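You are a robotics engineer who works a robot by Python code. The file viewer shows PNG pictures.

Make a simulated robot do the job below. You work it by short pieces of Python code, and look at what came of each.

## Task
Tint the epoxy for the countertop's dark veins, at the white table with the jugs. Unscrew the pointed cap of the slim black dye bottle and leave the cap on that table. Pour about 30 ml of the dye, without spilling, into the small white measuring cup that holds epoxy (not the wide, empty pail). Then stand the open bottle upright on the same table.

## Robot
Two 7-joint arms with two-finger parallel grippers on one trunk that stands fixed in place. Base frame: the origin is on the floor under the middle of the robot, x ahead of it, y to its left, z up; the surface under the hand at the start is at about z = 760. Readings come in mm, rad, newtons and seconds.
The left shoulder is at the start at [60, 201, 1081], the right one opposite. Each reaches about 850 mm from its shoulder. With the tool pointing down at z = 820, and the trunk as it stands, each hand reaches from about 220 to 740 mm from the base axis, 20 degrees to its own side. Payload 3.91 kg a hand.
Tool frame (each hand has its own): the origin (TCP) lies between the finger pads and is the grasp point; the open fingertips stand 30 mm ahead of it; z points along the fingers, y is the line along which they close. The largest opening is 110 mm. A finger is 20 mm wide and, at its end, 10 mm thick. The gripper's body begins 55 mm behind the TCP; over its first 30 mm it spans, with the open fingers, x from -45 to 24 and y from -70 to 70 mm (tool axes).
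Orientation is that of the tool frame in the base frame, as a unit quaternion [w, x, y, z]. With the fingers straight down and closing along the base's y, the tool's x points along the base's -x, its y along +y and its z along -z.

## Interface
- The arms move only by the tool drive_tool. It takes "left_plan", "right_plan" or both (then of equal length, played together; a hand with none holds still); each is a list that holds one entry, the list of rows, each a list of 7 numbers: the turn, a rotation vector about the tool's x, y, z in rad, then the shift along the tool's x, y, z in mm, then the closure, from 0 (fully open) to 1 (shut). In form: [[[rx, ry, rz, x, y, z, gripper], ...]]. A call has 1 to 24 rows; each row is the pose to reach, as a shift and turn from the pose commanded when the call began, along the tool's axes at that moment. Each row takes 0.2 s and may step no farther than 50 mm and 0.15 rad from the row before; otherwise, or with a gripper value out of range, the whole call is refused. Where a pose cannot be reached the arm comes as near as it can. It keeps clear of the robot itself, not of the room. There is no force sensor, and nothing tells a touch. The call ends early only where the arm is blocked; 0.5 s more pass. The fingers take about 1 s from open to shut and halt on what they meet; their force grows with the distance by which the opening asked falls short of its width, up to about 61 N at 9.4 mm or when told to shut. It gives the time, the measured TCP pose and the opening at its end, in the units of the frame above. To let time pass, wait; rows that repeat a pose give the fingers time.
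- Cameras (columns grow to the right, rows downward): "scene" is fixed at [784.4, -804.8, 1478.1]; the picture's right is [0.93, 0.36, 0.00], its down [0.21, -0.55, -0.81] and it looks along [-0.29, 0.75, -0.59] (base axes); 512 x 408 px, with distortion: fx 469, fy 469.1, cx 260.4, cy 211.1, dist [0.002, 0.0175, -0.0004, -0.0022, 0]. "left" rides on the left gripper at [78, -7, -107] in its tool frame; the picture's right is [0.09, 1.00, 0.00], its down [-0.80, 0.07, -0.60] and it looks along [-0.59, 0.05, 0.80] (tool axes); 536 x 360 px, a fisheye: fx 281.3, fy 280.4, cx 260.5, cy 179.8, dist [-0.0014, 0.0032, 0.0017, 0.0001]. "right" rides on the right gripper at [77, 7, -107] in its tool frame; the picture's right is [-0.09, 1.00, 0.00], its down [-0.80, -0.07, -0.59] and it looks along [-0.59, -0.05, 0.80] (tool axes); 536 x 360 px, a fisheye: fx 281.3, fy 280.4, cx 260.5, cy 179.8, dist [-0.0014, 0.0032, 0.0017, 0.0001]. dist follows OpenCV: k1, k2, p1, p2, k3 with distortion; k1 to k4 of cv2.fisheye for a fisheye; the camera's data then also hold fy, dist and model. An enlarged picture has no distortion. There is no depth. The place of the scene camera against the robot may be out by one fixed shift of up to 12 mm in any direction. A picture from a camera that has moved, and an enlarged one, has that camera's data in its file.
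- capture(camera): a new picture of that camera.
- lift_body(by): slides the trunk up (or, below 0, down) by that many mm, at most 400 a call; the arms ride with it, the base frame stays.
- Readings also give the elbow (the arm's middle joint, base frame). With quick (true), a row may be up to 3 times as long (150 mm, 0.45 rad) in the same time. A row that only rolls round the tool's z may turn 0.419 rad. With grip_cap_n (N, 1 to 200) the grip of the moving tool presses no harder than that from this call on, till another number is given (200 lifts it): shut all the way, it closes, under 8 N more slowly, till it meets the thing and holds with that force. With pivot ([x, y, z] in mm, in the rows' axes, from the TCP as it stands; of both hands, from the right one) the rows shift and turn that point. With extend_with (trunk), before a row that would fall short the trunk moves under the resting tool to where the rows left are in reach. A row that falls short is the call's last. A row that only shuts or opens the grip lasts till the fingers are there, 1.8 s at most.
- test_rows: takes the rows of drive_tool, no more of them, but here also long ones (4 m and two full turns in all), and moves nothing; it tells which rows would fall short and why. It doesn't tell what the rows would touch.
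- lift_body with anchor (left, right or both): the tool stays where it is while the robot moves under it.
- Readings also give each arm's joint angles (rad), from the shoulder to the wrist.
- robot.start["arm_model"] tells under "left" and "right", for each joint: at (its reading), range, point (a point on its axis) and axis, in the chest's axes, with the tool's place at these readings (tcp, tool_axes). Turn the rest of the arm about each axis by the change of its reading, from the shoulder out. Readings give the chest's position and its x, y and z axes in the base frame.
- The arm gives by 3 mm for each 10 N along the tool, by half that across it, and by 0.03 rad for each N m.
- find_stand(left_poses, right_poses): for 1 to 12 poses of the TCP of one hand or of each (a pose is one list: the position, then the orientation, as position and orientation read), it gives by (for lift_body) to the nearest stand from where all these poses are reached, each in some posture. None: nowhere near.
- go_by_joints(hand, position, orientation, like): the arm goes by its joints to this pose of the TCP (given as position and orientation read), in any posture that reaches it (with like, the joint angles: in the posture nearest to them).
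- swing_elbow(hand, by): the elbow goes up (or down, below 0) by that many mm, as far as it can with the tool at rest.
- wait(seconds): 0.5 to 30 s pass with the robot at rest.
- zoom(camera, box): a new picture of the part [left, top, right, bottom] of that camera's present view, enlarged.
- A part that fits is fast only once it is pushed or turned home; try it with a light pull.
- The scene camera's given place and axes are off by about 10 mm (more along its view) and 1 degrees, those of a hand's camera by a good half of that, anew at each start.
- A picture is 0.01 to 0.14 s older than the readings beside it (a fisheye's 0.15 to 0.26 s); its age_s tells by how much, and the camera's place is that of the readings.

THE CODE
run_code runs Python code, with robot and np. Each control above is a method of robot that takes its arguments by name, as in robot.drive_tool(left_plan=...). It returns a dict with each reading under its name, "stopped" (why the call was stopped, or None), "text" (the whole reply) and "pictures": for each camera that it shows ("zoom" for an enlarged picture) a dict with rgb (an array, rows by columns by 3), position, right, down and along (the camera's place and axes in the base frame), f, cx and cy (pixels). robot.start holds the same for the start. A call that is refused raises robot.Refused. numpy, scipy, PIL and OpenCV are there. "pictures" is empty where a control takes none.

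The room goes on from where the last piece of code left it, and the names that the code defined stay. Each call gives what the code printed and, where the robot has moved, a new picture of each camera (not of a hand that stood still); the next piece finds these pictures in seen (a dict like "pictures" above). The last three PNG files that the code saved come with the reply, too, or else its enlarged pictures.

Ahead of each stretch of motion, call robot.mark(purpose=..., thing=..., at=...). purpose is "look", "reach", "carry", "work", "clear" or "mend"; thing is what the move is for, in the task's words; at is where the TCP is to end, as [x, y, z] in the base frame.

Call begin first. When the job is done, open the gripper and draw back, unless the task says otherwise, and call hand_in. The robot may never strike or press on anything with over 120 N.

Request:
begin()

```text
The code runs in /workdir/runs/start0.
clock: 0.0
left_position: [419.5, 148.9, 1174.7]
left_orientation: [-0.001, 0.0, 1.0, 0.001]
left_width: 110.1
left_joint angles: [-0.342, 0.251, 0.072, 1.531, -0.339, 1.51, 0.459]
left_elbow: [137.4, 288.6, 1397.3]
right_position: [411.1, -173.8, 1206.9]
right_orientation: [-0.001, 0.0, 1.0, 0.0]
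right_width: 109.8
right_joint angles: [-0.48, 0.194, -0.119, 1.471, -0.304, 1.604, 0.372]
right_elbow: [116.2, -287.3, 1404.1]
trunk travel left (down, up): [-525.0, 65.0]
chest position: [2.5, -0.2, 1080.5]
chest axes: [[1.0, -0.0004, -0.0015], [0.0004, 1.0, 0.0], [0.0015, 0.0, 1.0]]
at 0 s; pictures: scene, right, left
```

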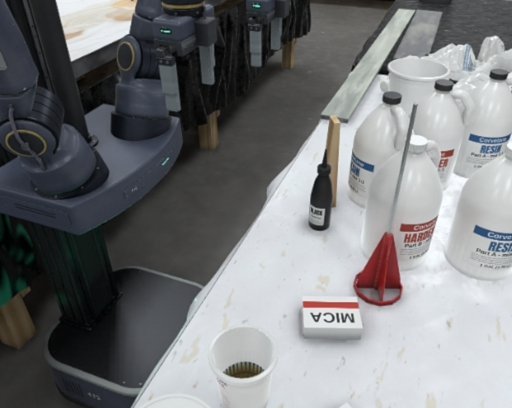

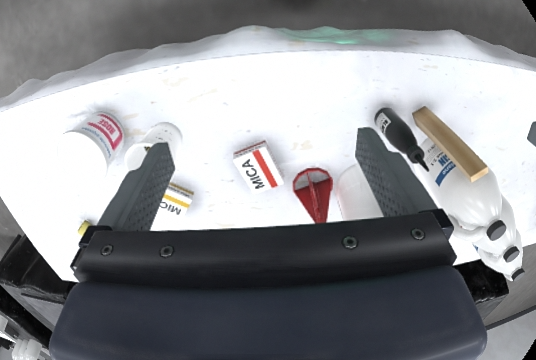

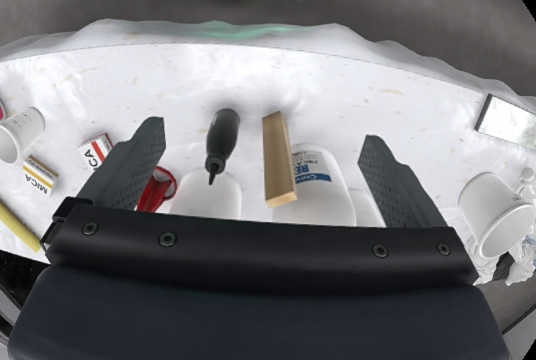

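```python
import json, pprint
s=robot.start
for k,v in s.items():
    if k=='pictures':
        for c,p in v.items():
            print(c,{kk:(vv if kk!='rgb' else vv.shape) for kk,vv in p.items()})
    elif k!='text':
        pprint.pprint((k,v),width=200)
z1=robot.zoom(camera='scene',box=[270,100,400,250])
z2=robot.zoom(camera='scene',box=[130,300,310,408])
z3=robot.zoom(camera='right',box=[40,80,220,220])
print(z1['text'])
```

```text
('stopped', None)
('clock', 0.0)
('left_position', [419.5, 148.9, 1174.7])
('left_orientation', [-0.001, 0.0, 1.0, 0.001])
('left_width', 110.1)
('left_joint angles', [-0.342, 0.251, 0.072, 1.531, -0.339, 1.51, 0.459])
('left_elbow', [137.4, 288.6, 1397.3])
('right_position', [411.1, -173.8, 1206.9])
('right_orientation', [-0.001, 0.0, 1.0, 0.0])
('right_width', 109.8)
('right_joint angles', [-0.48, 0.194, -0.119, 1.471, -0.304, 1.604, 0.372])
('right_elbow', [116.2, -287.3, 1404.1])
('trunk travel left (down, up)', [-525.0, 65.0])
('chest position', [2.5, -0.2, 1080.5])
('chest axes', [[1.0, -0.0004, -0.0015], [0.0004, 1.0, 0.0], [0.0015, 0.0, 1.0]])
scene {'position': array([ 784.4, -804.8, 1478.1]), 'right': array([0.9337, 0.358 , 0.    ]), 'down': array([ 0.2115, -0.5516, -0.8069]), 'along': array([-0.2888,  0.7534, -0.5907]), 'f': 469.0, 'cx': 260.4, 'cy': 211.1, 'fy': 469.1, 'dist': array([ 0.002 ,  0.0175, -0.0004, -0.0022,  0.    ]), 'model': 'radial', 'age_s': 0.052, 'rgb': (408, 512, 3)}
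right {'position': array([ 333.8, -168.4, 1315. ]), 'right': array([8.790e-02, 9.962e-01, 8.000e-04]), 'down': array([ 0.8016, -0.0713,  0.5937]), 'along': array([ 0.5914, -0.0515, -0.8047]), 'f': 281.3, 'cx': 260.5, 'cy': 179.8, 'fy': 280.4, 'dist': array([-0.0014,  0.0032,  0.0017,  0.0001]), 'model': 'fisheye', 'age_s': 0.194, 'rgb': (360, 536, 3)}
left {'position': array([ 344.7,  141.7, 1280.5]), 'right': array([-0.0875,  0.9962,  0.0011]), 'down': array([0.8011, 0.0698, 0.5944]), 'along': array([ 0.5921,  0.0529, -0.8042]), 'f': 281.3, 'cx': 260.5, 'cy': 179.8, 'fy': 280.4, 'dist': array([-0.0014,  0.0032,  0.0017,  0.0001]), 'model': 'fisheye', 'age_s': 0.182, 'rgb': (360, 536, 3)}
('arm_model',
 {'left': {'at': [-0.34208, 0.2508, 0.07208, 1.531, -0.33824, 1.50954, 0.45885],
           'axis': [[-0.0014, 0.3429, 0.9394],
                    [0.3359, 0.885, -0.3226],
                    [-0.2324, -0.254, -0.9389],
                    [0.4007, 0.8546, -0.3304],
                    [-0.8948, 0.4425, 0.0594],
                    [0.4433, 0.8964, 0.0009],
                    [-0.002, 0.0, 1.0]],
           'point': [[58.6, 146.3, -150.9], [58.4, 201.5, 0.3], [82.0, 227.2, 95.5], [136.9, 287.3, 317.6], [226.3, 243.1, 311.7], [416.1, 149.3, 299.1], [416.3, 149.3, 229.1]],
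           'range': [[-2.25147, 2.25147], [-1.46608, 2.05949], [-2.56563, 2.56563], [0.03491, 2.6529], [-2.86234, 2.86234], [-2.00713, 2.00713], [-3.00197, 3.00197]],
           'slides': [False, False, False, False, False, False, False],
           'tcp': [416.5, 149.3, 94.1],
           'tool_axes': [[-1.0, 0.0004, -0.002], [0.0004, 1.0, 0.0], [0.002, 0.0, -1.0]]},
  'right': {'at': [-0.48049, 0.19408, -0.11921, 1.47131, -0.30351, 1.60343, 0.37176],
            'axis': [[0.0014, 0.3429, -0.9394],
                     [-0.4627, 0.833, 0.3033],
                     [0.1697, -0.2526, 0.9526],
                     [-0.356, 0.8856, 0.2983],
                     [0.9313, 0.3627, 0.0345],
                     [-0.3629, 0.9318, -0.0004],
                     [0.0018, 0.0003, -1.0]],
            'point': [[58.6, -146.2, -150.9], [58.4, -201.4, 0.3], [75.6, -227.0, 96.9], [115.7, -286.8, 322.3], [208.7, -250.5, 325.7], [406.3, -173.6, 333.1], [406.4, -173.6, 263.1]],
            'range': [[-2.25147, 2.25147], [-1.46608, 2.05949], [-2.56563, 2.56563], [0.03491, 2.6529], [-2.86234, 2.86234], [-2.00713, 2.00713], [-3.00197, 3.00197]],
            'slides': [False, False, False, False, False, False, False],
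            'tcp': [406.7, -173.5, 128.1],
            'tool_axes': [[-1.0, 0.0004, -0.0018], [0.0004, 1.0, 0.0003], [0.0018, 0.0003, -1.0]]}})
2.73 times; it has an f, cx and cy of its own
at 0 s; pictures: 002_zoom.png, 003_zoom.png, 004_zoom.png
```

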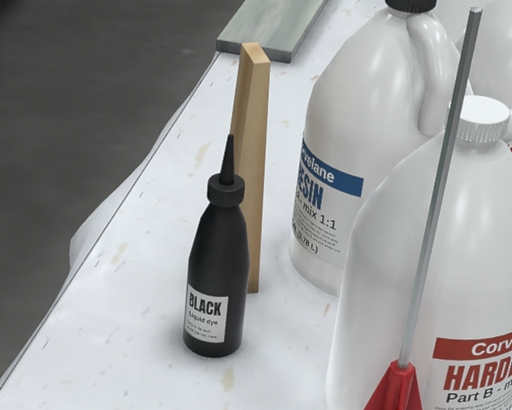

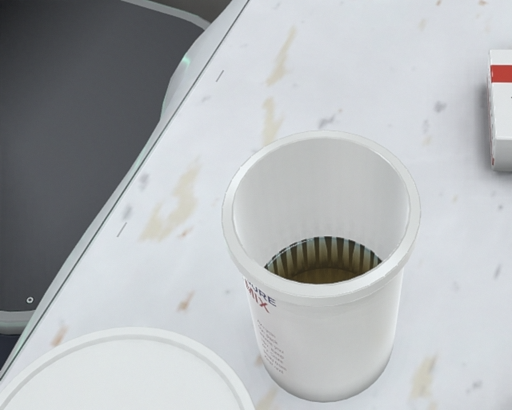

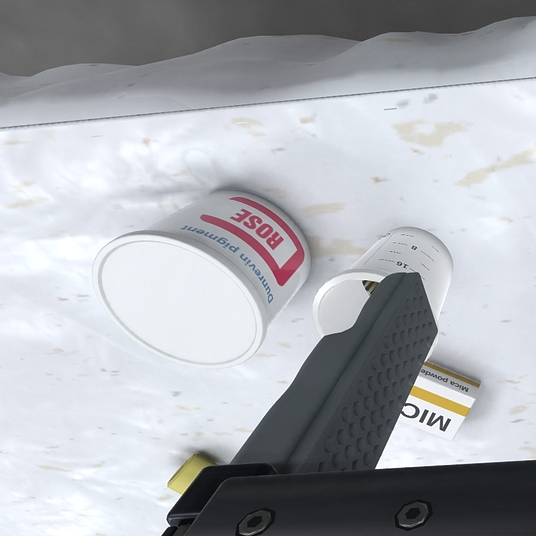

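```python
import cv2
from PIL import Image
from scipy.spatial.transform import Rotation as Rot
np.set_printoptions(precision=3,suppress=True,linewidth=200)
def ray(p,u,v):
    f=p['f']; fy=p.get('fy',f); K=np.array([[f,0,p['cx']],[0,fy,p['cy']],[0,0,1.]])
    m=p.get('model',None)
    pt=np.array([[[u,v]]],float)
    if m=='fisheye':
        x=(u-p['cx'])/f; y=(v-p['cy'])/fy; td=np.hypot(x,y); k=p['dist']; t=td
        for i in range(20):
            t=td/(1+k[0]*t**2+k[1]*t**4+k[2]*t**6+k[3]*t**8)
        d=np.array([np.sin(t)*x/max(td,1e-9),np.sin(t)*y/max(td,1e-9),np.cos(t)])
    elif m=='radial' :
        x,y=cv2.undistortPoints(pt,K,np.array(p['dist']))[0,0]; d=np.array([x,y,1.])
    else:
        d=np.array([(u-p['cx'])/f,(v-p['cy'])/fy,1.])
    w=d[0]*np.array(p['right'])+d[1]*np.array(p['down'])+d[2]*np.array(p['along'])
    return np.array(p['position'],float),w/np.linalg.norm(w)
def proj(p,X):
    X=np.atleast_2d(np.array(X,float))-np.array(p['position'])
    c=np.stack([X@np.array(p['right']),X@np.array(p['down']),X@np.array(p['along'])],1)
    f=p['f']; fy=p.get('fy',f); m=p.get('model',None)
    if m=='fisheye':
        r=np.hypot(c[:,0],c[:,1]); t=np.arctan2(r,c[:,2]); k=p['dist']
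        td=t*(1+k[0]*t**2+k[1]*t**4+k[2]*t**6+k[3]*t**8)
        return np.stack([p['cx']+f*td*c[:,0]/r,p['cy']+fy*td*c[:,1]/r],1)
    if m=='radial':
        K=np.array([[f,0,p['cx']],[0,fy,p['cy']],[0,0,1.]])
        return cv2.projectPoints(c,np.zeros(3),np.zeros(3),K,np.array(p['dist']))[0][:,0]
    return np.stack([p['cx']+f*c[:,0]/c[:,2],p['cy']+fy*c[:,1]/c[:,2]],1)
def onz(p,u,v,z):
    o,d=ray(p,u,v); return o+d*(z-o[2])/d[2]
def tri(*rs):
    A=np.zeros((3,3)); b=np.zeros(3)
    for o,d in rs:
        M=np.eye(3)-np.outer(d,d); A+=M; b+=M@o
    X=np.linalg.solve(A,b)
    return X,[round(float(np.linalg.norm(np.cross(X-o,d))),1) for o,d in rs]
def zm(cam,box):
    return robot.zoom(camera=cam,box=box)['pictures']['zoom']
ZS=zm('scene',[280,140,370,240])
ZL=zm('left',[170,90,310,220])
ZR=zm('right',[350,90,500,200])
for z in (ZS,ZL,ZR): print({k:(v if k!='rgb' else v.shape) for k,v in z.items()})
```

```text
{'position': array([ 784.4, -804.8, 1478.1]), 'right': array([0.934, 0.358, 0.   ]), 'down': array([ 0.211, -0.552, -0.807]), 'along': array([-0.289,  0.753, -0.591]), 'f': 1921.4, 'cx': -9.1, 'cy': 291.1, 'age_s': 0.052, 'rgb': (410, 512, 3)}
{'position': array([ 344.7,  141.7, 1280.5]), 'right': array([-0.087,  0.996,  0.001]), 'down': array([0.801, 0.07 , 0.594]), 'along': array([ 0.592,  0.053, -0.804]), 'f': 1011.1, 'cx': 349.3, 'cy': 366.2, 'age_s': 0.182, 'rgb': (536, 536, 3)}
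{'position': array([ 333.8, -168.4, 1315. ]), 'right': array([0.088, 0.996, 0.001]), 'down': array([ 0.802, -0.071,  0.594]), 'along': array([ 0.591, -0.051, -0.805]), 'f': 616.9, 'cx': -203.8, 'cy': 377.1, 'age_s': 0.194, 'rgb': (536, 536, 3)}
at 0 s; pictures: 005_zoom.png, 006_zoom.png, 007_zoom.png
```

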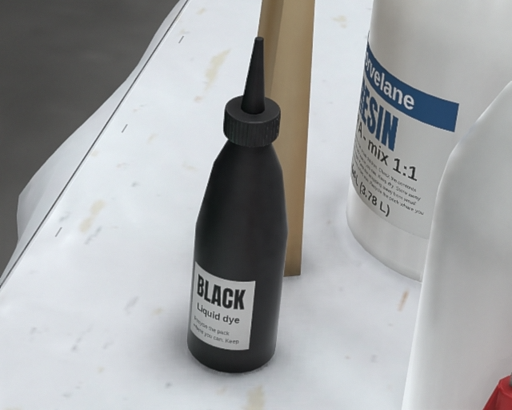

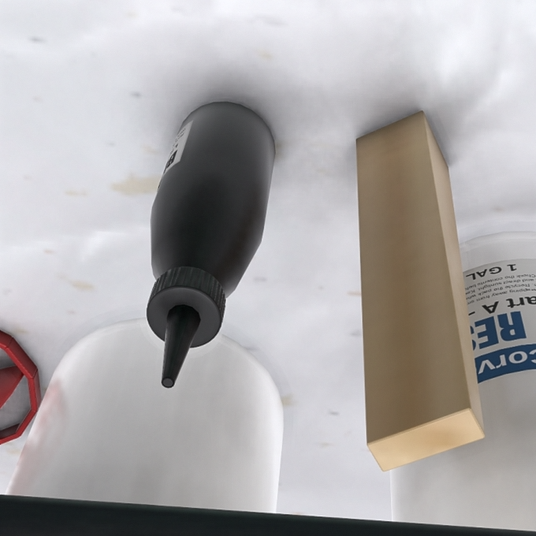

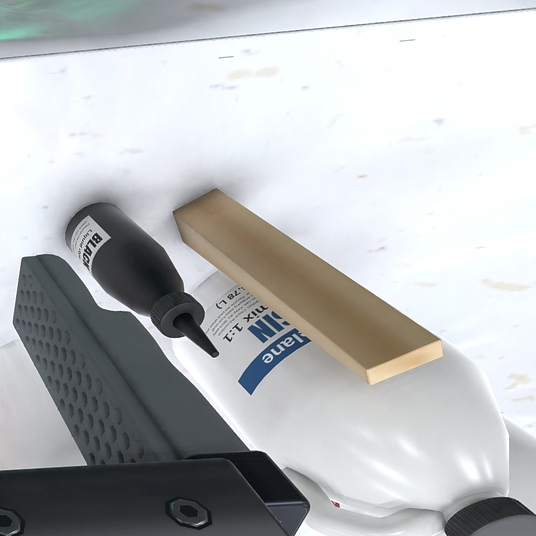

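```python
print('tip',tri(ray(ZS,259.5,38.5),ray(ZL,168,383),ray(ZR,215.5,354.5)))
print('tip LR',tri(ray(ZL,168,383),ray(ZR,215.5,354.5)))
print('tip SL',tri(ray(ZS,259.5,38.5),ray(ZL,168,383)))
print('cap top',tri(ray(ZS,252,109),ray(ZL,184,316),ray(ZR,183,319)))
print('stick top near -y',tri(ray(ZL,367,445),ray(ZR,366,371)))
print('stick top near +y',tri(ray(ZL,470,408),ray(ZR,441,341)))
print('stick top far -y',tri(ray(ZL,383,471),ray(ZR,370,384)))
print('stick top far +y',tri(ray(ZL,484,437),ray(ZR,443,357)))
print('stick bot near -y',tri(ray(ZL,357,139),ray(ZR,173,212)))
print('stick bot near +y',tri(ray(ZL,422,111),ray(ZR,216,188)))
print('spot',tri(ray(ZL,135,186),ray(ZS,255,398)))
P0=robot.start['pictures']
ZC=zm('scene',[190,315,300,408])
ZC2=zm('left',[0,90,80,200])
ZC3=zm('right',[110,105,200,190])
```

```text
tip (array([589.829,  93.774, 974.998]), [6.1, 5.0, 3.0])
tip LR (array([590.513,  92.843, 969.984]), [2.4, 2.4])
tip SL (array([588.738,  95.819, 975.916]), [5.2, 5.2])
cap top (array([588.738,  94.217, 930.817]), [6.4, 5.3, 3.2])
stick top near -y (array([591.004, 170.157, 998.085]), [2.2, 2.2])
stick top near +y (array([571.121, 205.509, 997.781]), [2.7, 2.7])
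stick top far -y (array([602.341, 177.362, 998.465]), [1.7, 1.7])
stick top far +y (array([583.701, 212.731, 998.108]), [2.5, 2.5])
stick bot near -y (array([580.659, 166.932, 752.822]), [4.1, 4.1])
stick bot near +y (array([561.365, 201.051, 751.683]), [3.8, 3.8])
spot (array([613.716,  48.676, 770.495]), [6.9, 6.9])
at 0 s; pictures: 008_zoom.png, 009_zoom.png, 010_zoom.png
```

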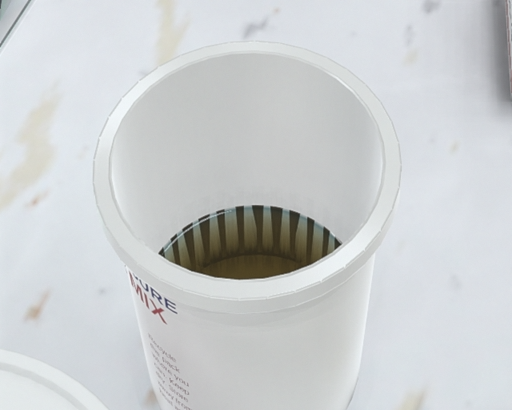

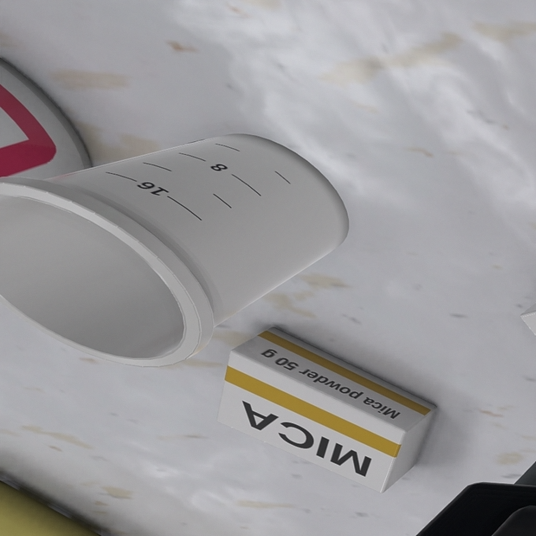

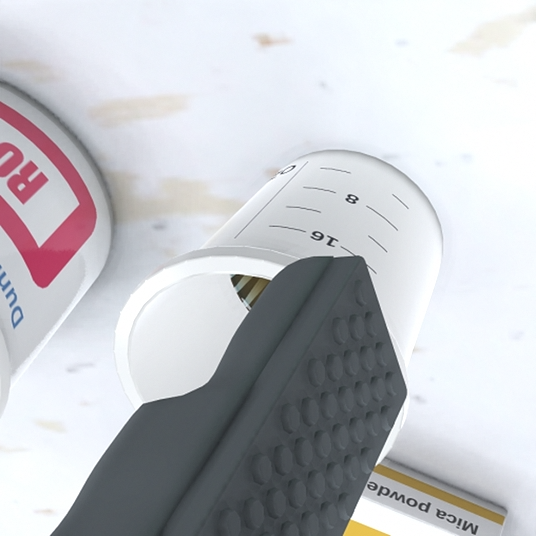

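```python
def tiles(cam,box,nx,ny):
    out=[]; l,t,r,b=box
    for i in range(nx):
        for j in range(ny):
            out.append(zm(cam,[int(l+(r-l)*i/nx),int(t+(b-t)*j/ny),int(l+(r-l)*(i+1)/nx),int(t+(b-t)*(j+1)/ny)]))
    return out
TS=tiles('scene',[120,60,512,408],3,3)
TL=tiles('left',[0,30,536,240],4,2)
TR=tiles('right',[0,30,536,240],4,2)
def ortho(T,z,x0=420,x1=900,y0=-520,y1=420,s=1.0):
    ys=np.arange(y0,y1,s); xs=np.arange(x0,x1,s)
    Y,X=np.meshgrid(ys,xs); P=np.stack([X.ravel(),Y.ravel(),np.full(X.size,z)],1)
    out=np.zeros((X.shape[0],X.shape[1],3),np.uint8)
    for p in T:
        uv=proj(p,P).astype(np.float32); h,w=p['rgb'].shape[:2]
        m=((uv[:,0]>=0)&(uv[:,0]<=w-1)&(uv[:,1]>=0)&(uv[:,1]<=h-1)&((P-p['position'])@p['along']>0)).reshape(X.shape)
        im=cv2.remap(p['rgb'],uv[:,0].reshape(X.shape),uv[:,1].reshape(X.shape),cv2.INTER_LINEAR)
        out[m]=im[m]
    return out
OS,OL,OR=[ortho(T,760) for T in (TS,TL,TR)]
for n,o in (('os',OS),('ol',OL),('or',OR)):
    o=o.copy()
    for y in range(-500,420,100):
        cv2.line(o,(y+520,0),(y+520,8),(255,0,0),1); cv2.putText(o,str(y),(y+522,20),0,0.4,(255,0,0),1)
    for x in range(500,900,100):
        cv2.line(o,(0,x-420),(8,x-420),(255,0,0),1); cv2.putText(o,str(x),(10,x-416),0,0.4,(255,0,0),1)
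    Image.fromarray(o).save(n+'.png')
```

```text
at 0 s; pictures: os.png, ol.png, or.png
```

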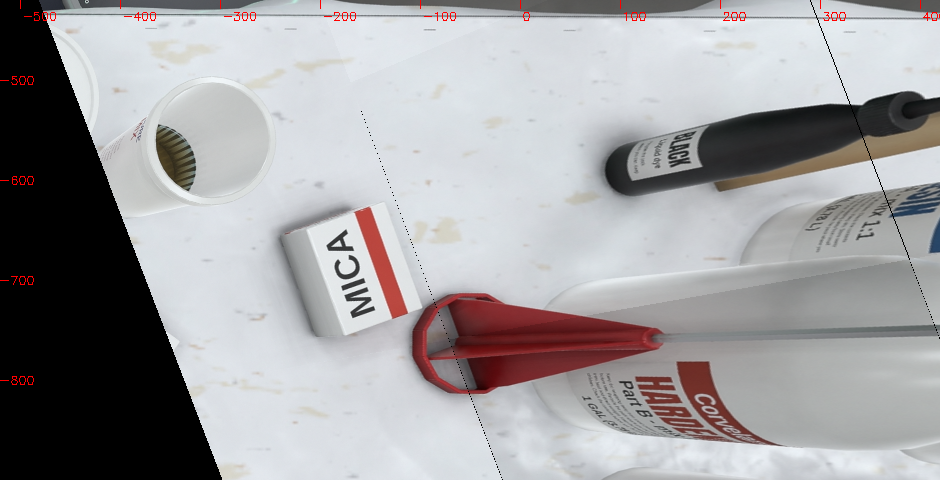

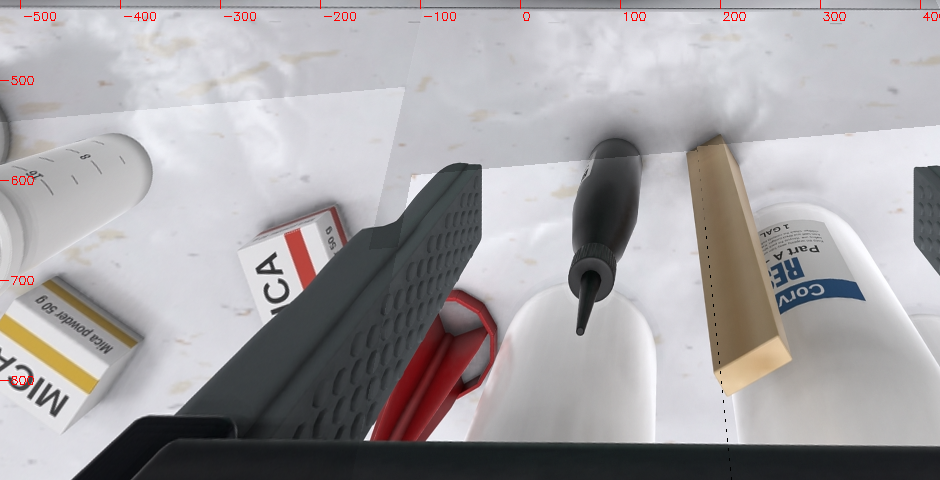

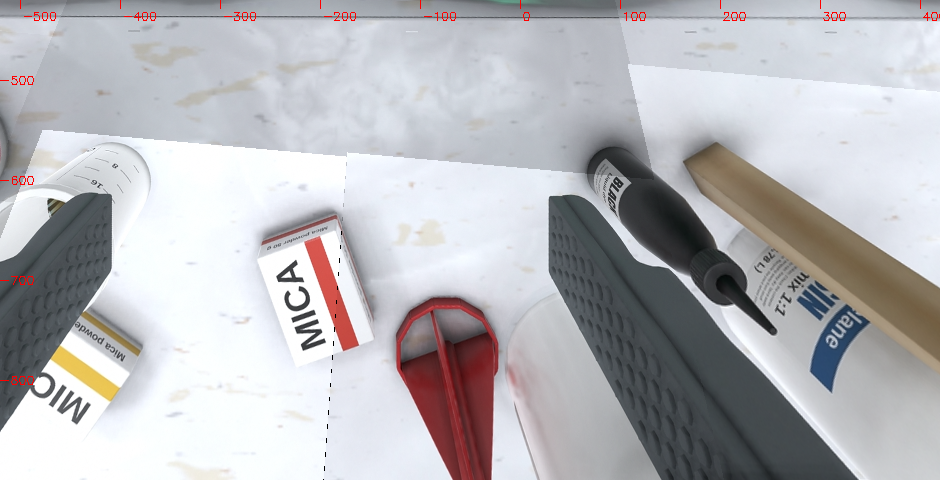

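```python
from scipy.optimize import least_squares
def hp(o):
    o=o.astype(np.float32)+1
    g=np.log(o[...,2]); 
    return cv2.GaussianBlur(g,(0,0),1.0)-cv2.GaussianBlur(g,(0,0),6)
def match(A,B,r,c,dr,dc,w=22,s=14):
    t=A[r-w:r+w+1,c-w:c+w+1]; S=B[r+dr-w-s:r+dr+w+s+1,c+dc-w-s:c+dc+w+s+1]
    if t.shape!=(2*w+1,2*w+1) or S.shape!=(2*w+2*s+1,)*2: return None
    m=cv2.matchTemplate(S,t,cv2.TM_CCOEFF_NORMED); i,j=np.unravel_index(m.argmax(),m.shape)
    if i in(0,2*s) or j in(0,2*s): return None
    fi=0.5*(m[i-1,j]-m[i+1,j])/(m[i-1,j]-2*m[i,j]+m[i+1,j]); fj=0.5*(m[i,j-1]-m[i,j+1])/(m[i,j-1]-2*m[i,j]+m[i,j+1])
    return r+dr+i-s+fi,c+dc+j-s+fj,m[i,j]
HS,HL,HR=hp(OS),hp(OL),hp(OR)
cands=[(465,-378),(484,-290),(505,-320),(520,-345),(515,-422),(452,-390),(652,-100),(520,-100),(480,-255),(478,160),(484,320),(452,170),(452,305),(530,-195),(540,-160),(563,-265),(595,-320),(600,-100),(515,-20),(600,10),(660,-330),(740,-300),(830,-340),(515,380),(590,325),(845,-215),(570,-230),(470,30)]
M=[]
for x,y in cands:
    r,c=x-420,y+520
    a=match(HR,HS,r,c,0,14); b=match(HR,HL,r,c,-5,2)
    f=lambda a: None if a is None else np.round([a[0]-r,a[1]-c,a[2]],2)
    print(x,y,f(a),f(b))
    M.append((x,y,a,b))
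```

```text
465 -378 [-2.28 16.82  0.97] [-9.71  1.47  0.65]
484 -290 [-2.8  18.69  0.87] [-11.88   7.38   0.79]
505 -320 [-4.56  7.42  0.42] None
520 -345 [-10.26  19.57   0.43] None
515 -422 [-2.75 17.39  0.67] [-9.43  1.8   0.88]
452 -390 None None
652 -100 [-2.94 17.51  0.84] [-3.8  10.16  0.29]
520 -100 [-2.08 17.59  0.79] [-9.41  2.9   0.69]
480 -255 [-1.86 17.73  0.8 ] [-9.12  2.49  0.51]
478 160 [-0.7  19.14  0.51] [-9.03  6.05  0.26]
484 320 None None
452 170 None None
452 305 None None
530 -195 [-7.09  2.77  0.27] None
540 -160 [7.09 4.89 0.13] [0.93 4.83 0.36]
563 -265 None [-6.85 12.61  0.35]
595 -320 None [-13.16   4.06   0.24]
600 -100 [-2.2  16.69  0.55] None
515 -20 [-0.18 25.12  0.27] [-8.27  9.9   0.33]
600 10 [ 0.75 16.08  0.67] [-4.87  3.78  0.51]
660 -330 [-2.41 15.81  0.77] [-7.98  1.89  0.8 ]
740 -300 [-3.31 15.44  0.93] [-8.42  1.17  0.85]
830 -340 [5.58 2.04 0.11] None
515 380 None [-8.56  5.03  0.53]
590 325 [ 4.78 11.26  0.18] [-6.44  5.28  0.34]
845 -215 [-4.9  12.07  0.12] [ -5.32 -10.93   0.27]
570 -230 None None
470 30 [-2.05 18.05  0.51] [-15.05  -5.94   0.42]
at 0 s; pictures: none, as the robot has not moved
```

```python
def adj(p,d):
    q=dict(p); Rm=Rot.from_rotvec(d[3:6]).as_matrix()
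    q['position']=np.array(p['position'])+d[:3]
    for k in('right','down','along'): q[k]=Rm@np.array(p[k])
    return q
def obs_plane(cam,r,c): return (cam,P0[cam],proj(P0[cam],[420+r,c-520,760])[0])
def obs_z(cam,Z,u,v):
    o,d=ray(Z,u,v); return (cam,P0[cam],proj(P0[cam],o+d*500)[0])
tab=[]
for x,y,a,b in M:
    o=[obs_plane('right',x-420,y+520)]
    if a is not None and a[2]>0.5: o.append(obs_plane('scene',a[0],a[1]))
    if b is not None and b[2]>0.5 and (x,y)!=(484,-290): o.append(obs_plane('left',b[0],b[1]))
    if len(o)>1: tab.append((o,[x,y]))
free=[[obs_z('scene',ZS,259.5,38.5),obs_z('left',ZL,168,383),obs_z('right',ZR,215.5,354.5)],
 [obs_z('left',ZL,367,445),obs_z('right',ZR,366,371),obs_z('scene',z1['pictures']['zoom'],254,64)],
 [obs_z('left',ZL,470,408),obs_z('right',ZR,441,341),obs_z('scene',z1['pictures']['zoom'],241,43)],
 [obs_z('left',ZL,383,471),obs_z('right',ZR,370,384),obs_z('scene',z1['pictures']['zoom'],270,62)],
 [obs_z('left',ZL,484,437),obs_z('right',ZR,443,357)]]
tab.append(([obs_z('left',ZL,357,139),obs_z('right',ZR,173,212)],[580,167]))
tab.append(([obs_z('left',ZL,422,111),obs_z('right',ZR,216,188)],[561,201]))
cams=['scene','left','right']
X0=np.concatenate([np.zeros(18),[760]]+[t[1] for t in tab]+[tri(*[ray(p,*uv) for c,p,uv in o])[0] for o in free])
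def res(x):
    C={c:adj(P0[c],x[6*i:6*i+6]) for i,c in enumerate(cams)}; r=[]
    r+=list(x[0:3]/9)+list(x[3:6]/0.01)
    for i in(6,12): r+=list(x[i:i+3]/3)+list(x[i+3:i+6]/0.006)
    r.append((x[18]-760)/5); k=19
    for o,_ in tab:
        X=[x[k],x[k+1],x[18]]; k+=2
        for c,p,uv in o: r+=list((proj(C[c],X)[0]-uv)/0.3)
    for o in free:
        X=x[k:k+3]; k+=3
        for c,p,uv in o: r+=list((proj(C[c],X)[0]-uv)/0.3)
    return np.array(r)
sol=least_squares(res,X0,loss='soft_l1',x_scale='jac')
x=sol.x; print(x[:18].reshape(3,6),x[18]); print(x[-15:].reshape(5,3)); print(np.abs(sol.fun[19:]).max(),sol.fun[19:].std())
cov=np.linalg.inv(sol.jac.T@sol.jac); print(np.sqrt(np.diag(cov))[[18,-15,-14,-13]])
D={c:x[6*i:6*i+6].copy() for i,c in enumerate(cams)}
zs,zl,zr=adj(ZS,D['scene']),adj(ZL,D['left']),adj(ZR,D['right'])
B=x[-15:-12].copy(); ZT=x[18]
# bottle profile from the scene silhouette
def prof(p,u,v,B):
    o,d=ray(p,u,v); t=((B[:2]-o[:2])@d[:2])/(d[:2]@d[:2]); X=o+t*d
    return np.round([X[2]-ZT,np.cross(d[:2]/np.linalg.norm(d[:2]),X[:2]-B[:2])],1)
for uv in [(188,340),(276,348),(195,240),(287,240),(214,165),(279,165),(224,110),(280,112),(224,130),(279,132),(242,108),(264,110)]: print(uv,prof(zs,*uv,B))
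print(onz(zs,232,373,ZT),onz(zl,226,102,ZT))
```

```text
[[ -1.366 -11.72    6.357  -0.004  -0.003   0.005]
 [  3.971  -1.367  -2.901  -0.003  -0.001   0.002]
 [ -3.38    2.774   1.046  -0.002   0.002   0.001]] 761.5113321381475
[[ 585.711   92.672  975.09 ]
 [ 584.137  167.37  1004.504]
 [ 563.833  201.102 1005.196]
 [ 595.549  174.474 1004.857]
 [ 576.209  208.146 1005.407]]
3.2619705692799057 0.5238395897781213
[4.388 4.4   3.11  3.103]
(188, 340) [ 3.7 25.2]
(276, 348) [  4.3 -28. ]
(195, 240) [77.9 25.8]
(287, 240) [ 83.9 -27.2]
(214, 165) [130.5  18.4]
(279, 165) [134.3 -18. ]
(224, 110) [167.2  15.4]
(280, 112) [168.8 -15.4]
(224, 130) [154.2  14.5]
(279, 132) [155.9 -16. ]
(242, 108) [169.3   5.6]
(264, 110) [169.2  -6.6]
[593.783  70.05  761.511] [560.967  92.69  761.511]
at 0 s; pictures: none, as the robot has not moved
```

```python
zc,zc2,zc3=adj(ZC,D['scene']),adj(ZC2,D['left']),adj(ZC3,D['right'])
inner=[(zc,[(111,170),(250,54),(383,165),(250,280),(160,82),(345,90),(160,256),(342,245)]),(zc2,[(184,325),(130,358),(100,238),(30,198),(60,335)]),(zc3,[(130,350),(235,259),(170,283)])]
def r_(x):
    return [np.hypot(*(onz(p,u,v,x[2])[:2]-x[:2]))-x[3] for p,l in inner for u,v in l]
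s_=least_squares(r_,[598,-408,890,43]); print('rim inner',s_.x,np.round(s_.fun,1)); CUP=s_.x.copy()
print('outer',[np.hypot(*(onz(zc,u,v,CUP[2])[:2]-CUP[:2])).round(1) for u,v in [(94,170),(250,41),(400,165),(250,298)]])
print('base',[np.hypot(*(onz(p,u,v,ZT)[:2]-CUP[:2])).round(1) for p,u,v in [(zc2,349,220),(zc2,250,135),(zc3,340,150),(zc3,442,230),(zc3,400,170)]])
liq=[(160,252),(185,225),(215,210),(250,205),(290,210),(320,223),(341,243)]
for z in range(790,840,10):
    print(z,[np.hypot(*(onz(zc,u,v,z)[:2]-CUP[:2])).round(1) for u,v in liq])
AM=robot.start['arm_model']
def fk(h,q,chest=np.array([2.5,-0.2,1080.5]),full=False):
    m=AM[h]; R=np.eye(3); t=np.zeros(3); pts=[];axs=[]
    for i in range(7):
        a=np.array(m['axis'][i]); a=a/np.linalg.norm(a); p=np.array(m['point'][i])
        pts.append(R@p+t+chest); axs.append(R@a)
        Ri=Rot.from_rotvec(a*(q[i]-m['at'][i])).as_matrix()
        t=R@(p-Ri@p)+t; R=R@Ri
    P=R@np.array(m['tcp'])+t+chest; Rt=R@np.array(m['tool_axes']).T
    return (P,Rt,np.array(pts),np.array(axs)) if full else (P,Rt)
def ik(h,P,R,q0,chest=np.array([2.5,-0.2,1080.5]),w=0.5):
    rg=np.array(AM[h]['range'])
    def f(q):
        p,r=fk(h,q,chest); return np.concatenate([p-P,300*Rot.from_matrix(r@R.T).as_rotvec(),w*(q-q0)])
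    s=least_squares(f,np.clip(q0,rg[:,0]+1e-3,rg[:,1]-1e-3),bounds=(rg[:,0],rg[:,1]))
    return s.x,np.linalg.norm(s.fun[:6])
def Rside(yaw,pitch=0,roll=0):
    R0=np.array([[0,0,1],[0,-1,0],[1,0,0.]]).T
    return Rot.from_euler('z',yaw,degrees=True).as_matrix()@Rot.from_euler('x',roll,degrees=True).as_matrix()@Rot.from_euler('y',pitch,degrees=True).as_matrix()@R0
qR=np.array(robot.start['right_joint angles']); qL=np.array(robot.start['left_joint angles'])
for cz in (1080,980):
  ch=np.array([2.5,0,cz])
  for yaw in (10,25,40):
    for pitch in (0,15):
        for q7 in(-2.8,2.8):
            q0=qR.copy(); q0[6]=q7
            q,e=ik('right',np.array([586,93,835.]),Rside(yaw,pitch),q0,ch)
            print(cz,yaw,pitch,q,round(e,1),fk('right',q,ch,True)[2][3])
```

```text
rim inner [ 596.05  -408.234  885.744   46.896] [-0.6 -0.2  1.   0.  -0.5 -0.5 -0.4  0.4  1.3  0.7 -5.8  0.7 -1.1 -1.5  6.1  0.5]
outer [np.float64(52.1), np.float64(52.7), np.float64(53.7), np.float64(53.6)]
base [np.float64(41.6), np.float64(38.5), np.float64(38.8), np.float64(41.3), np.float64(40.4)]
790 [np.float64(46.3), np.float64(49.5), np.float64(50.9), np.float64(50.9), np.float64(50.7), np.float64(50.0), np.float64(48.0)]
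800 [np.float64(41.5), np.float64(43.3), np.float64(43.9), np.float64(43.7), np.float64(43.9), np.float64(44.1), np.float64(43.3)]
810 [np.float64(37.4), np.float64(37.3), np.float64(37.0), np.float64(36.5), np.float64(37.3), np.float64(38.7), np.float64(39.3)]
820 [np.float64(34.2), np.float64(31.9), np.float64(30.3), np.float64(29.3), np.float64(30.9), np.float64(33.8), np.float64(36.2)]
830 [np.float64(32.2), np.float64(27.2), np.float64(23.7), np.float64(22.2), np.float64(25.0), np.float64(29.8), np.float64(34.2)]
1080 10 0 [-0.957  1.749 -0.588  1.476  0.757 -1.153 -3.002] 0.0 [ 252.445   74.634 1117.493]
1080 10 0 [-0.65   1.617 -0.224  1.476  0.479 -1.363  2.974] 0.0 [ 329.526   -3.954 1136.138]
1080 10 15 [-0.982  1.607 -0.597  1.561  0.668 -0.849 -3.002] 0.0 [ 248.314   66.697 1165.553]
1080 10 15 [-0.754  1.495 -0.312  1.561  0.577 -1.011  3.002] 0.0 [ 306.476    6.47  1183.965]
1080 25 0 [-0.714  1.637 -0.458  1.538  0.235 -1.333 -3.002] 0.0 [ 315.783   13.679 1135.431]
1080 25 0 [-0.25   1.545  0.076  1.538 -0.151 -1.356  2.755] 0.0 [ 388.264 -125.848 1117.483]
1080 25 15 [-0.746  1.491 -0.457  1.622  0.166 -1.014 -3.002] 0.0 [ 308.206    4.259 1184.263]
1080 25 15 [-0.425  1.405 -0.072  1.622  0.063 -1.056  2.868] 0.0 [ 364.402  -91.352 1180.479]
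1080 40 0 [-0.515  1.57  -0.4    1.521 -0.229 -1.375 -3.002] 0.0 [ 354.994  -45.14  1138.197]
1080 40 0 [ 0.082  1.545  0.321  1.521 -0.68  -1.08   2.663] 0.0 [ 397.671 -230.381 1079.372]
1080 40 15 [-0.538  1.421 -0.371  1.605 -0.298 -1.047 -3.002] 0.0 [ 347.689  -57.787 1187.018]
1080 40 15 [-0.091  1.378  0.182  1.605 -0.415 -0.875  2.731] 0.0 [ 391.169 -195.174 1151.994]
980 10 0 [-1.063  1.503 -0.651  1.661  0.701 -1.05  -3.002] 0.0 [ 224.588   67.664 1103.103]
980 10 0 [-0.8    1.365 -0.318  1.661  0.55  -1.238  2.997] 0.0 [ 291.132   -2.039 1126.975]
980 10 15 [-1.104  1.381 -0.699  1.697  0.624 -0.7   -3.002] 0.0 [ 209.871   55.227 1142.228]
980 10 15 [-0.908  1.259 -0.431  1.697  0.631 -0.845  2.997] 0.0 [ 258.644    1.334 1164.862]
980 25 0 [-0.808  1.368 -0.488  1.724  0.195 -1.234 -3.002] 0.0 [ 289.44     0.049 1126.768]
980 25 0 [-0.411  1.269 -0.007  1.724 -0.005 -1.276  2.831] 0.0 [ 356.555 -114.722 1119.35 ]
980 25 15 [-0.844  1.229 -0.503  1.758  0.128 -0.872 -3.002] 0.0 [ 272.18   -16.553 1168.603]
980 25 15 [-0.563  1.141 -0.143  1.758  0.143 -0.913  2.901] 0.0 [ 320.538  -95.626 1169.142]
980 40 0 [-0.582  1.288 -0.386  1.707 -0.274 -1.272 -3.002] 0.0 [ 331.827  -66.012 1130.401]
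980 40 0 [-0.046  1.261  0.281  1.707 -0.503 -1.055  2.72 ] 0.0 [ 382.305 -222.749 1082.767]
980 40 15 [-0.589  1.141 -0.343  1.741 -0.345 -0.896 -3.002] 0.0 [ 315.995  -89.225 1171.625]
980 40 15 [-0.213  1.106  0.142  1.741 -0.31  -0.774  2.807] 0.0 [ 356.033 -193.4   1144.892]
at 0 s; pictures: none, as the robot has not moved
```

```python
ch=np.array([2.5,0,1080.5])
def show(h,P,R,q0,ch=ch,w=0.5):
    q,e=ik(h,np.array(P,float),R,np.array(q0,float),ch,w); pts=fk(h,q,ch,True)[2]
    print(h,np.array(P),q,round(e,1),'elbow',pts[3].round(),'wrist',pts[5].round()); return q
print('left holds')
q0=qL.copy(); q0[5]=-1.2; q0[6]=2.6
for yaw in(10,0,-10):
    q=show('left',[586,93,840],Rside(yaw,5),q0)
q=show('left',[520,-40,850],Rside(-30,5),q)
for yaw in (-10,-20,-30):
  q2=q
  for roll in (30,70,100):
    a=np.radians(yaw+90); P=[596+102*np.cos(a),-408+102*np.sin(a),925]
    q2=show('left',P,Rside(yaw,5,roll),q2)
print('right holds, flipped')
q=show('right',[586,93,840],Rside(25,5),[0.3,1.5,0.5,1.5,2.2,1.1,-0.7])
q=show('right',[520,-40,850],Rside(20,5),q)
for roll in (30,70,100):
    q=show('right',[596,-306,925],Rside(0,5,roll),q)
_=zm('scene',[110,0,300,130])
T1=zm('right',[55,95,145,185])
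```

```text
left holds
left [586  93 840] [-0.06   1.422  0.128  1.743  0.274 -1.602  2.681] 0.0 elbow [ 394.  200. 1135.] wrist [385.  57. 858.]
left [586  93 840] [-0.014  1.381  0.068  1.796  0.063 -1.526  2.725] 0.0 elbow [ 393.  219. 1143.] wrist [382.  93. 858.]
left [586  93 840] [ 0.038  1.341  0.014  1.818 -0.166 -1.443  2.777] 0.0 elbow [ 390.  240. 1149.] wrist [385. 128. 858.]
left [520 -40 850] [-0.138  1.393  0.062  1.895 -0.295 -1.434  2.726] 0.0 elbow [ 390.  179. 1153.] wrist [343.  62. 868.]
left [ 613.712 -307.55   925.   ] [-0.68   1.796  0.503  0.684  0.518 -1.114  1.532] 0.0 elbow [ 317.  -19. 1081.] wrist [ 411. -281.  940.]
left [ 613.712 -307.55   925.   ] [-0.738  1.824  0.388  0.611  0.608 -1.126  0.876] 0.0 elbow [ 303.  -34. 1077.] wrist [ 410. -289.  931.]
left [ 613.712 -307.55   925.   ] [-0.769  1.842  0.296  0.581  0.649 -1.128  0.404] 0.0 elbow [ 295.  -42. 1074.] wrist [ 410. -289.  922.]
left [ 630.886 -312.151  925.   ] [-0.645  1.73   0.359  0.757  0.461 -0.921  1.671] 0.0 elbow [ 327.   -5. 1100.] wrist [ 436. -251.  940.]
left [ 630.886 -312.151  925.   ] [-0.718  1.753  0.207  0.704  0.573 -0.939  1.047] 0.0 elbow [ 311.  -25. 1099.] wrist [ 433. -258.  931.]
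left [ 630.886 -312.151  925.   ] [-0.76   1.773  0.089  0.679  0.625 -0.944  0.6  ] 0.0 elbow [ 301.  -36. 1096.] wrist [ 433. -259.  922.]
left [ 647.    -319.665  925.   ] [-0.642  1.697  0.19   0.751  0.345 -0.712  1.889] 0.0 elbow [ 329.   -2. 1110.] wrist [ 466. -225.  940.]
left [ 647.    -319.665  925.   ] [-0.73   1.725 -0.01   0.713  0.481 -0.737  1.299] 0.0 elbow [ 310.  -26. 1109.] wrist [ 462. -232.  931.]
left [ 647.    -319.665  925.   ] [-0.781  1.755 -0.157  0.69   0.545 -0.75   0.879] 0.0 elbow [ 297.  -40. 1103.] wrist [ 461. -233.  922.]
right holds, flipped
right [586  93 840] [ 0.17   1.641  0.594  1.584  2.77   1.142 -0.924] 0.0 elbow [ 393. -247. 1039.] wrist [401.   7. 858.]
right [520 -40 850] [ 0.456  1.472  0.471  1.993  2.631  1.355 -0.903] 0.0 elbow [ 363. -352. 1062.] wrist [ 328. -110.  868.]
right [ 596 -306  925] [ 1.003  1.112  0.726  1.906  2.572  0.916 -0.233] 0.0 elbow [ 224. -493. 1134.] wrist [ 392. -315.  941.]
right [ 596 -306  925] [1.191 1.313 0.975 1.883 2.473 0.749 0.253] 0.0 elbow [ 182. -516. 1058.] wrist [ 392. -323.  931.]
right [ 596 -306  925] [1.295 1.513 1.149 1.868 2.438 0.623 0.568] 0.0 elbow [ 153. -513.  988.] wrist [ 392. -324.  922.]
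at 0 s; pictures: 036_zoom.png, 037_zoom.png
```

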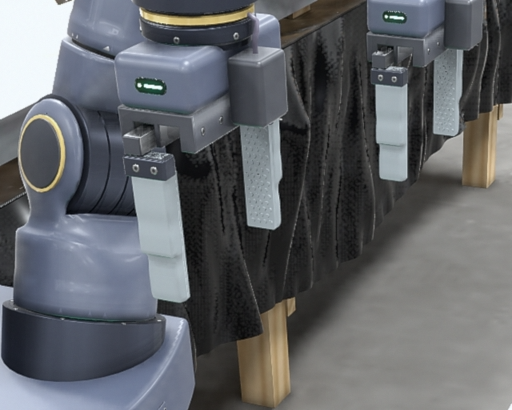

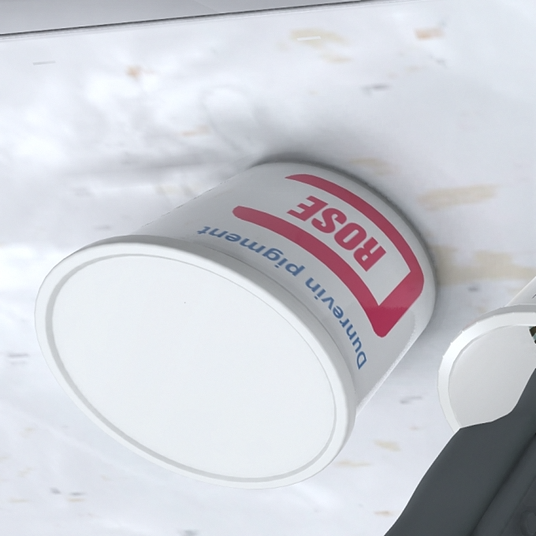

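```python
def q2R(q): return Rot.from_quat([q[1],q[2],q[3],q[0]]).as_matrix()
def R2q(R):
    x,y,z,w=Rot.from_matrix(R).as_quat(); return [float(w),float(x),float(y),float(z)]
S=robot.start
cmd={h:[np.array(S[h+'_position']),q2R(S[h+'_orientation']),0.0] for h in('left','right')}
def mkrows(h,L):
    P,R,_=cmd[h]
    return [[*map(float,Rot.from_matrix(R.T@r).as_rotvec()),*map(float,R.T@(np.array(p)-P)),float(g)] for p,r,g in L]
for Pp,pit in (([500,93,850],10),([470,93,870],15)):
    qe=show('left',Pp,Rside(0,pit),[0,1.3,0.07,1.9,0.06,-1.6,2.7])
    for s in np.linspace(0,1,11):
        q=qL+(qe-qL)*s; P,R,pts,_=fk('left',q,ch,True); print(round(s,1),P.round(),(P+30*R[:,2]).round(),R[:,2],pts[5].round())
def Rx(a): return Rot.from_euler('x',a,degrees=True).as_matrix()
def Ry(a): return Rot.from_euler('y',a,degrees=True).as_matrix()
def Rz(a): return Rot.from_euler('z',a,degrees=True).as_matrix()
Rd=np.diag([-1,1,-1.])
L=[]
N=24
for i in range(1,N+1):
    s=i/N
    P=(1-s)**2*cmd['left'][0]+2*s*(1-s)*np.array([470,110,960])+s*s*np.array([500,93,850])
    L.append((P,Ry(-80*s)@Rd@Rz(-180*s),0.27*s))
print(robot.test_rows(left_plan=[mkrows('left',L)])['text'])
```

```text
left [500  93 850] [-0.014  1.346  0.117  2.094  0.119 -1.713  2.707] 0.0 elbow [ 390.  223. 1154.] wrist [298.  93. 885.]
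0.0 [ 419.  150. 1175.] [ 419.  150. 1145.] [ 0.002  0.001 -1.   ] [ 419.  149. 1380.]
0.1 [ 465.  106. 1119.] [ 469.  102. 1090.] [ 0.111 -0.129 -0.985] [ 442.  133. 1321.]
0.2 [ 502.   67. 1068.] [ 508.   59. 1040.] [ 0.218 -0.257 -0.942] [ 457.  120. 1261.]
0.3 [ 530.   35. 1022.] [540.  24. 996.] [ 0.326 -0.365 -0.872] [ 463.  110. 1201.]
0.4 [550.  12. 981.] [563.  -1. 957.] [ 0.44  -0.439 -0.783] [ 460.  102. 1141.]
0.5 [563.   1. 945.] [580. -13. 925.] [ 0.56  -0.469 -0.683] [ 449.   98. 1085.]
0.6 [569.   2. 914.] [589. -11. 897.] [ 0.679 -0.451 -0.579] [ 430.   95. 1033.]
0.7 [566.  14. 888.] [590.   3. 874.] [ 0.791 -0.385 -0.476] [404.  93. 986.]
0.8 [554.  35. 868.] [580.  27. 857.] [ 0.884 -0.278 -0.377] [373.  92. 945.]
0.9 [532.  63. 855.] [560.  59. 847.] [ 0.95  -0.145 -0.277] [337.  93. 912.]
1.0 [500.  93. 850.] [530.  93. 845.] [ 0.985 -0.    -0.174] [298.  93. 885.]
left [470  93 870] [-0.031  1.26   0.169  2.237  0.209 -1.698  2.691] 0.0 elbow [ 382.  228. 1182.] wrist [272.  93. 923.]
0.0 [ 419.  150. 1175.] [ 419.  150. 1145.] [ 0.002  0.001 -1.   ] [ 419.  149. 1380.]
0.1 [ 459.  104. 1119.] [ 462.   99. 1090.] [ 0.102 -0.136 -0.985] [ 438.  131. 1321.]
0.2 [ 489.   62. 1068.] [ 495.   54. 1040.] [ 0.199 -0.27  -0.942] [ 449.  117. 1262.]
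0.3 [ 511.   28. 1024.] [520.  16. 997.] [ 0.298 -0.384 -0.874] [ 450.  106. 1203.]
0.4 [527.   4. 984.] [539. -10. 961.] [ 0.407 -0.462 -0.788] [ 443.   99. 1146.]
0.5 [536.  -7. 951.] [551. -22. 930.] [ 0.524 -0.492 -0.695] [ 428.   94. 1093.]
0.6 [538.  -6. 922.] [557. -20. 904.] [ 0.645 -0.471 -0.602] [ 406.   90. 1045.]
0.7 [533.   7. 899.] [556.  -5. 883.] [ 0.758 -0.4   -0.514] [ 378.   89. 1004.]
0.8 [521.  30. 881.] [546.  22. 868.] [ 0.855 -0.288 -0.431] [345.  89. 969.]
0.9 [499.  60. 871.] [527.  56. 860.] [ 0.925 -0.149 -0.349] [310.  91. 942.]
1.0 [470.  93. 870.] [499.  93. 862.] [ 0.966 -0.    -0.259] [272.  93. 923.]
every row is in reach
at 0 s; pictures: scene
```

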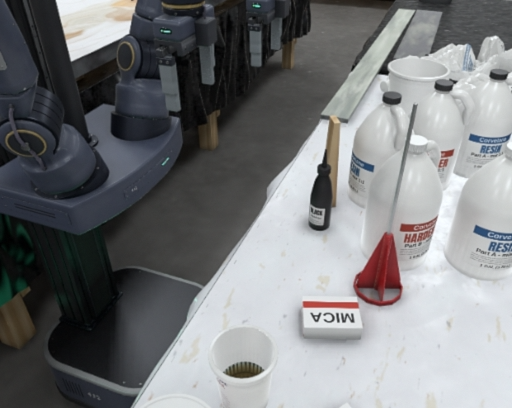

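```python
def pathA(s):
    P=(1-s)**2*cmd['left'][0]+2*s*(1-s)*np.array([480,70,960])+s*s*np.array([500,93,846])
    return P,Ry(-85*s)@Rd@Rz(-180*s)
q=qL.copy()
for s in np.linspace(0,1,13)[1:]:
    for ss in np.linspace(s-1/12,s,4)[1:]:
        q,e=ik('left',*pathA(ss),q,ch,1.0)
    pts=fk('left',q,ch,True)[2]
    print(round(s,2),pathA(s)[0].round(),q,round(e,1),pts[3].round())
L=[(*pathA(s),0.27) for s in np.linspace(0,1,11)[1:]]
L+=[([586,93,836],Rside(0,5),0.27),([520,0,860],Rside(-20,5),0.27),([600,-280,930],Rside(-20,5,20),0.27),([631,-312,900],Rside(-20,5,60),0.27),([631,-312,925],Rside(-20,5,105),0.27),([600,-280,930],Rside(-20,5,20),0.27),([540,-270,836],Rside(-30,5,0),0.27)]
r=robot.test_rows(left_plan=[mkrows('left',L)]); print(r['text'], [k for k in r])
```

```text
0.08 [ 429.  136. 1140.] [-0.38   0.243  0.041  1.67  -0.396  1.281  0.784] 0.0 [ 136.  286. 1399.]
0.17 [ 439.  125. 1106.] [-0.424  0.248 -0.     1.802 -0.483  1.052  1.138] 0.0 [ 136.  282. 1400.]
0.25 [ 447.  116. 1074.] [-0.486  0.272 -0.065  1.925 -0.615  0.826  1.542] 0.0 [ 141.  273. 1401.]
0.33 [ 455.  108. 1043.] [-0.587  0.323 -0.183  2.034 -0.825  0.605  2.031] 0.0 [ 150.  256. 1402.]
0.42 [ 463.  101. 1013.] [-0.77   0.421 -0.408  2.127 -1.186  0.387  2.701] 0.0 [ 160.  217. 1404.]
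0.5 [470.  95. 985.] [-1.301  0.889 -1.14   2.2   -0.935 -0.191  3.002] 0.0 [ 130.   37. 1368.]
0.58 [476.  92. 958.] [-1.314  1.146 -1.168  2.248 -0.47  -0.439  3.002] 0.0 [ 139.  -31. 1314.]
0.67 [482.  89. 933.] [-1.257  1.276 -1.061  2.267 -0.062 -0.621  3.002] 0.0 [ 160.  -54. 1279.]
0.75 [487.  88. 909.] [-1.139  1.333 -0.887  2.254  0.269 -0.837  3.002] 0.0 [ 198.  -51. 1258.]
0.83 [492.  88. 887.] [-0.922  1.336 -0.65   2.212  0.462 -1.132  3.002] 0.0 [ 259.  -18. 1245.]
0.92 [496.  90. 866.] [-0.602  1.346 -0.372  2.143  0.457 -1.478  3.002] 0.0 [ 332.   52. 1216.]
1.0 [500.  93. 846.] [-0.27   1.417 -0.131  2.051  0.271 -1.767  3.002] 0.0 [ 383.  136. 1160.]
left hand would fall short: row 10, 11, 12 (row 10: the arm would meet the other arm; short by 8.0 mm and 1.85 rad; another posture of the arm reaches the last pose; with extend_with the robot looks for a place from which the rows are in reach) ['stopped', 'text', 'left hand would fall short', 'pictures']
at 0 s; pictures: scene
```

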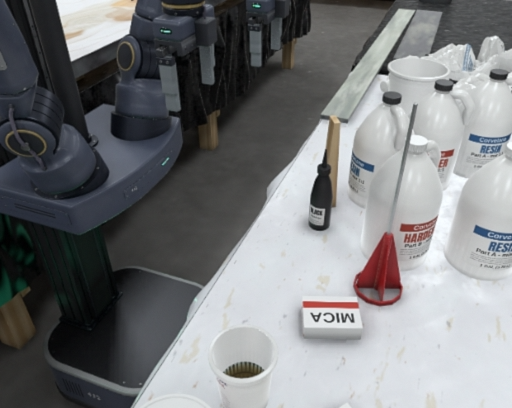

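```python
qe=show('left',[505,93,842],Rside(0,5),[0.05,1.35,0.15,2.05,0.06,-1.7,2.6])
P_s,R_s=fk('left',qL,ch); dP=cmd['left'][0]-P_s
def pathB(s):
    q=qL+(qe-qL)*s; b=np.sin(np.pi*s)
    q=q+np.array([0.10*b,-0.04*b,0,0.22*b,0,0,0])
    P,R,pts,_=fk('left',q,ch,True)
    return P+dP*(1-s),R,pts
for s in np.linspace(0,1,11):
    P,R,pts=pathB(s); print(round(s,1),P.round(),(P+30*R[:,2]+60*R[:,1]).round(),(P+30*R[:,2]-60*R[:,1]).round(),'cam',(P+R@[78,-7,-107]).round(),pts[3].round())
L=[(*pathB(s)[:2],0.27) for s in np.linspace(0,1,13)[1:]]
Rg=Rside(0,5)
r=robot.test_rows(left_plan=[mkrows('left',L+[([586,93,836],Rg,0.27),([520,0,860],Rside(-20,5),0.27)]+[([520,0,860],Rside(-20,5)@Rz(-a),0.27) for a in range(10,100,10)])]); print(r['text'])
r=robot.test_rows(left_plan=[mkrows('left',[(*pathB(s)[:2],0.27) for s in np.linspace(0,1,25)[1:]])]); print(r['text'])
L2=L+[([586,93,836],Rside(0,5),0.27),([520,0,860],Rside(-20,5),0.27)]
print(robot.test_rows(left_plan=[mkrows('left',L2)])['text'])
```

```text
left [505  93 842] [ 0.057  1.426  0.142  2.03   0.006 -1.8    2.651] 0.0 elbow [ 395.  236. 1121.] wrist [301.  93. 860.]
0.0 [ 420.  149. 1175.] [ 420.  209. 1145.] [ 420.   89. 1145.] cam [ 341.  142. 1282.] [ 139.  287. 1398.]
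0.1 [ 453.  121. 1097.] [ 442.  176. 1061.] [ 468.   59. 1075.] cam [ 372.  108. 1201.] [ 174.  280. 1389.]
0.2 [ 472.   97. 1026.] [450. 142. 982.] [ 503.   38. 1012.] cam [ 392.   78. 1130.] [ 208.  277. 1376.]
0.3 [483.  76. 966.] [452. 107. 916.] [528.  26. 961.] cam [ 407.   53. 1072.] [ 241.  275. 1357.]
0.4 [491.  60. 919.] [454.  72. 864.] [548.  24. 922.] cam [ 420.   35. 1028.] [ 273.  274. 1334.]
0.5 [499.  50. 885.] [462.  40. 829.] [563.  33. 894.] cam [434.  26. 998.] [ 302.  273. 1306.]
0.6 [509.  46. 862.] [479.  16. 810.] [575.  49. 874.] cam [447.  27. 977.] [ 329.  270. 1275.]
0.7 [518.  49. 848.] [501.   2. 803.] [580.  73. 860.] cam [454.  38. 963.] [ 352.  265. 1240.]
0.8 [524.  59. 841.] [523.   1. 807.] [576. 100. 850.] cam [452.  57. 952.] [ 371.  257. 1202.]
0.9 [521.  74. 839.] [537.  12. 820.] [562. 127. 844.] cam [436.  79. 942.] [ 386.  248. 1162.]
1.0 [505.  93. 842.] [535.  33. 839.] [535. 153. 839.] cam [405. 100. 929.] [ 395.  236. 1121.]
every row is in reach
every row is in reach
every row is in reach
at 0 s; pictures: scene
```

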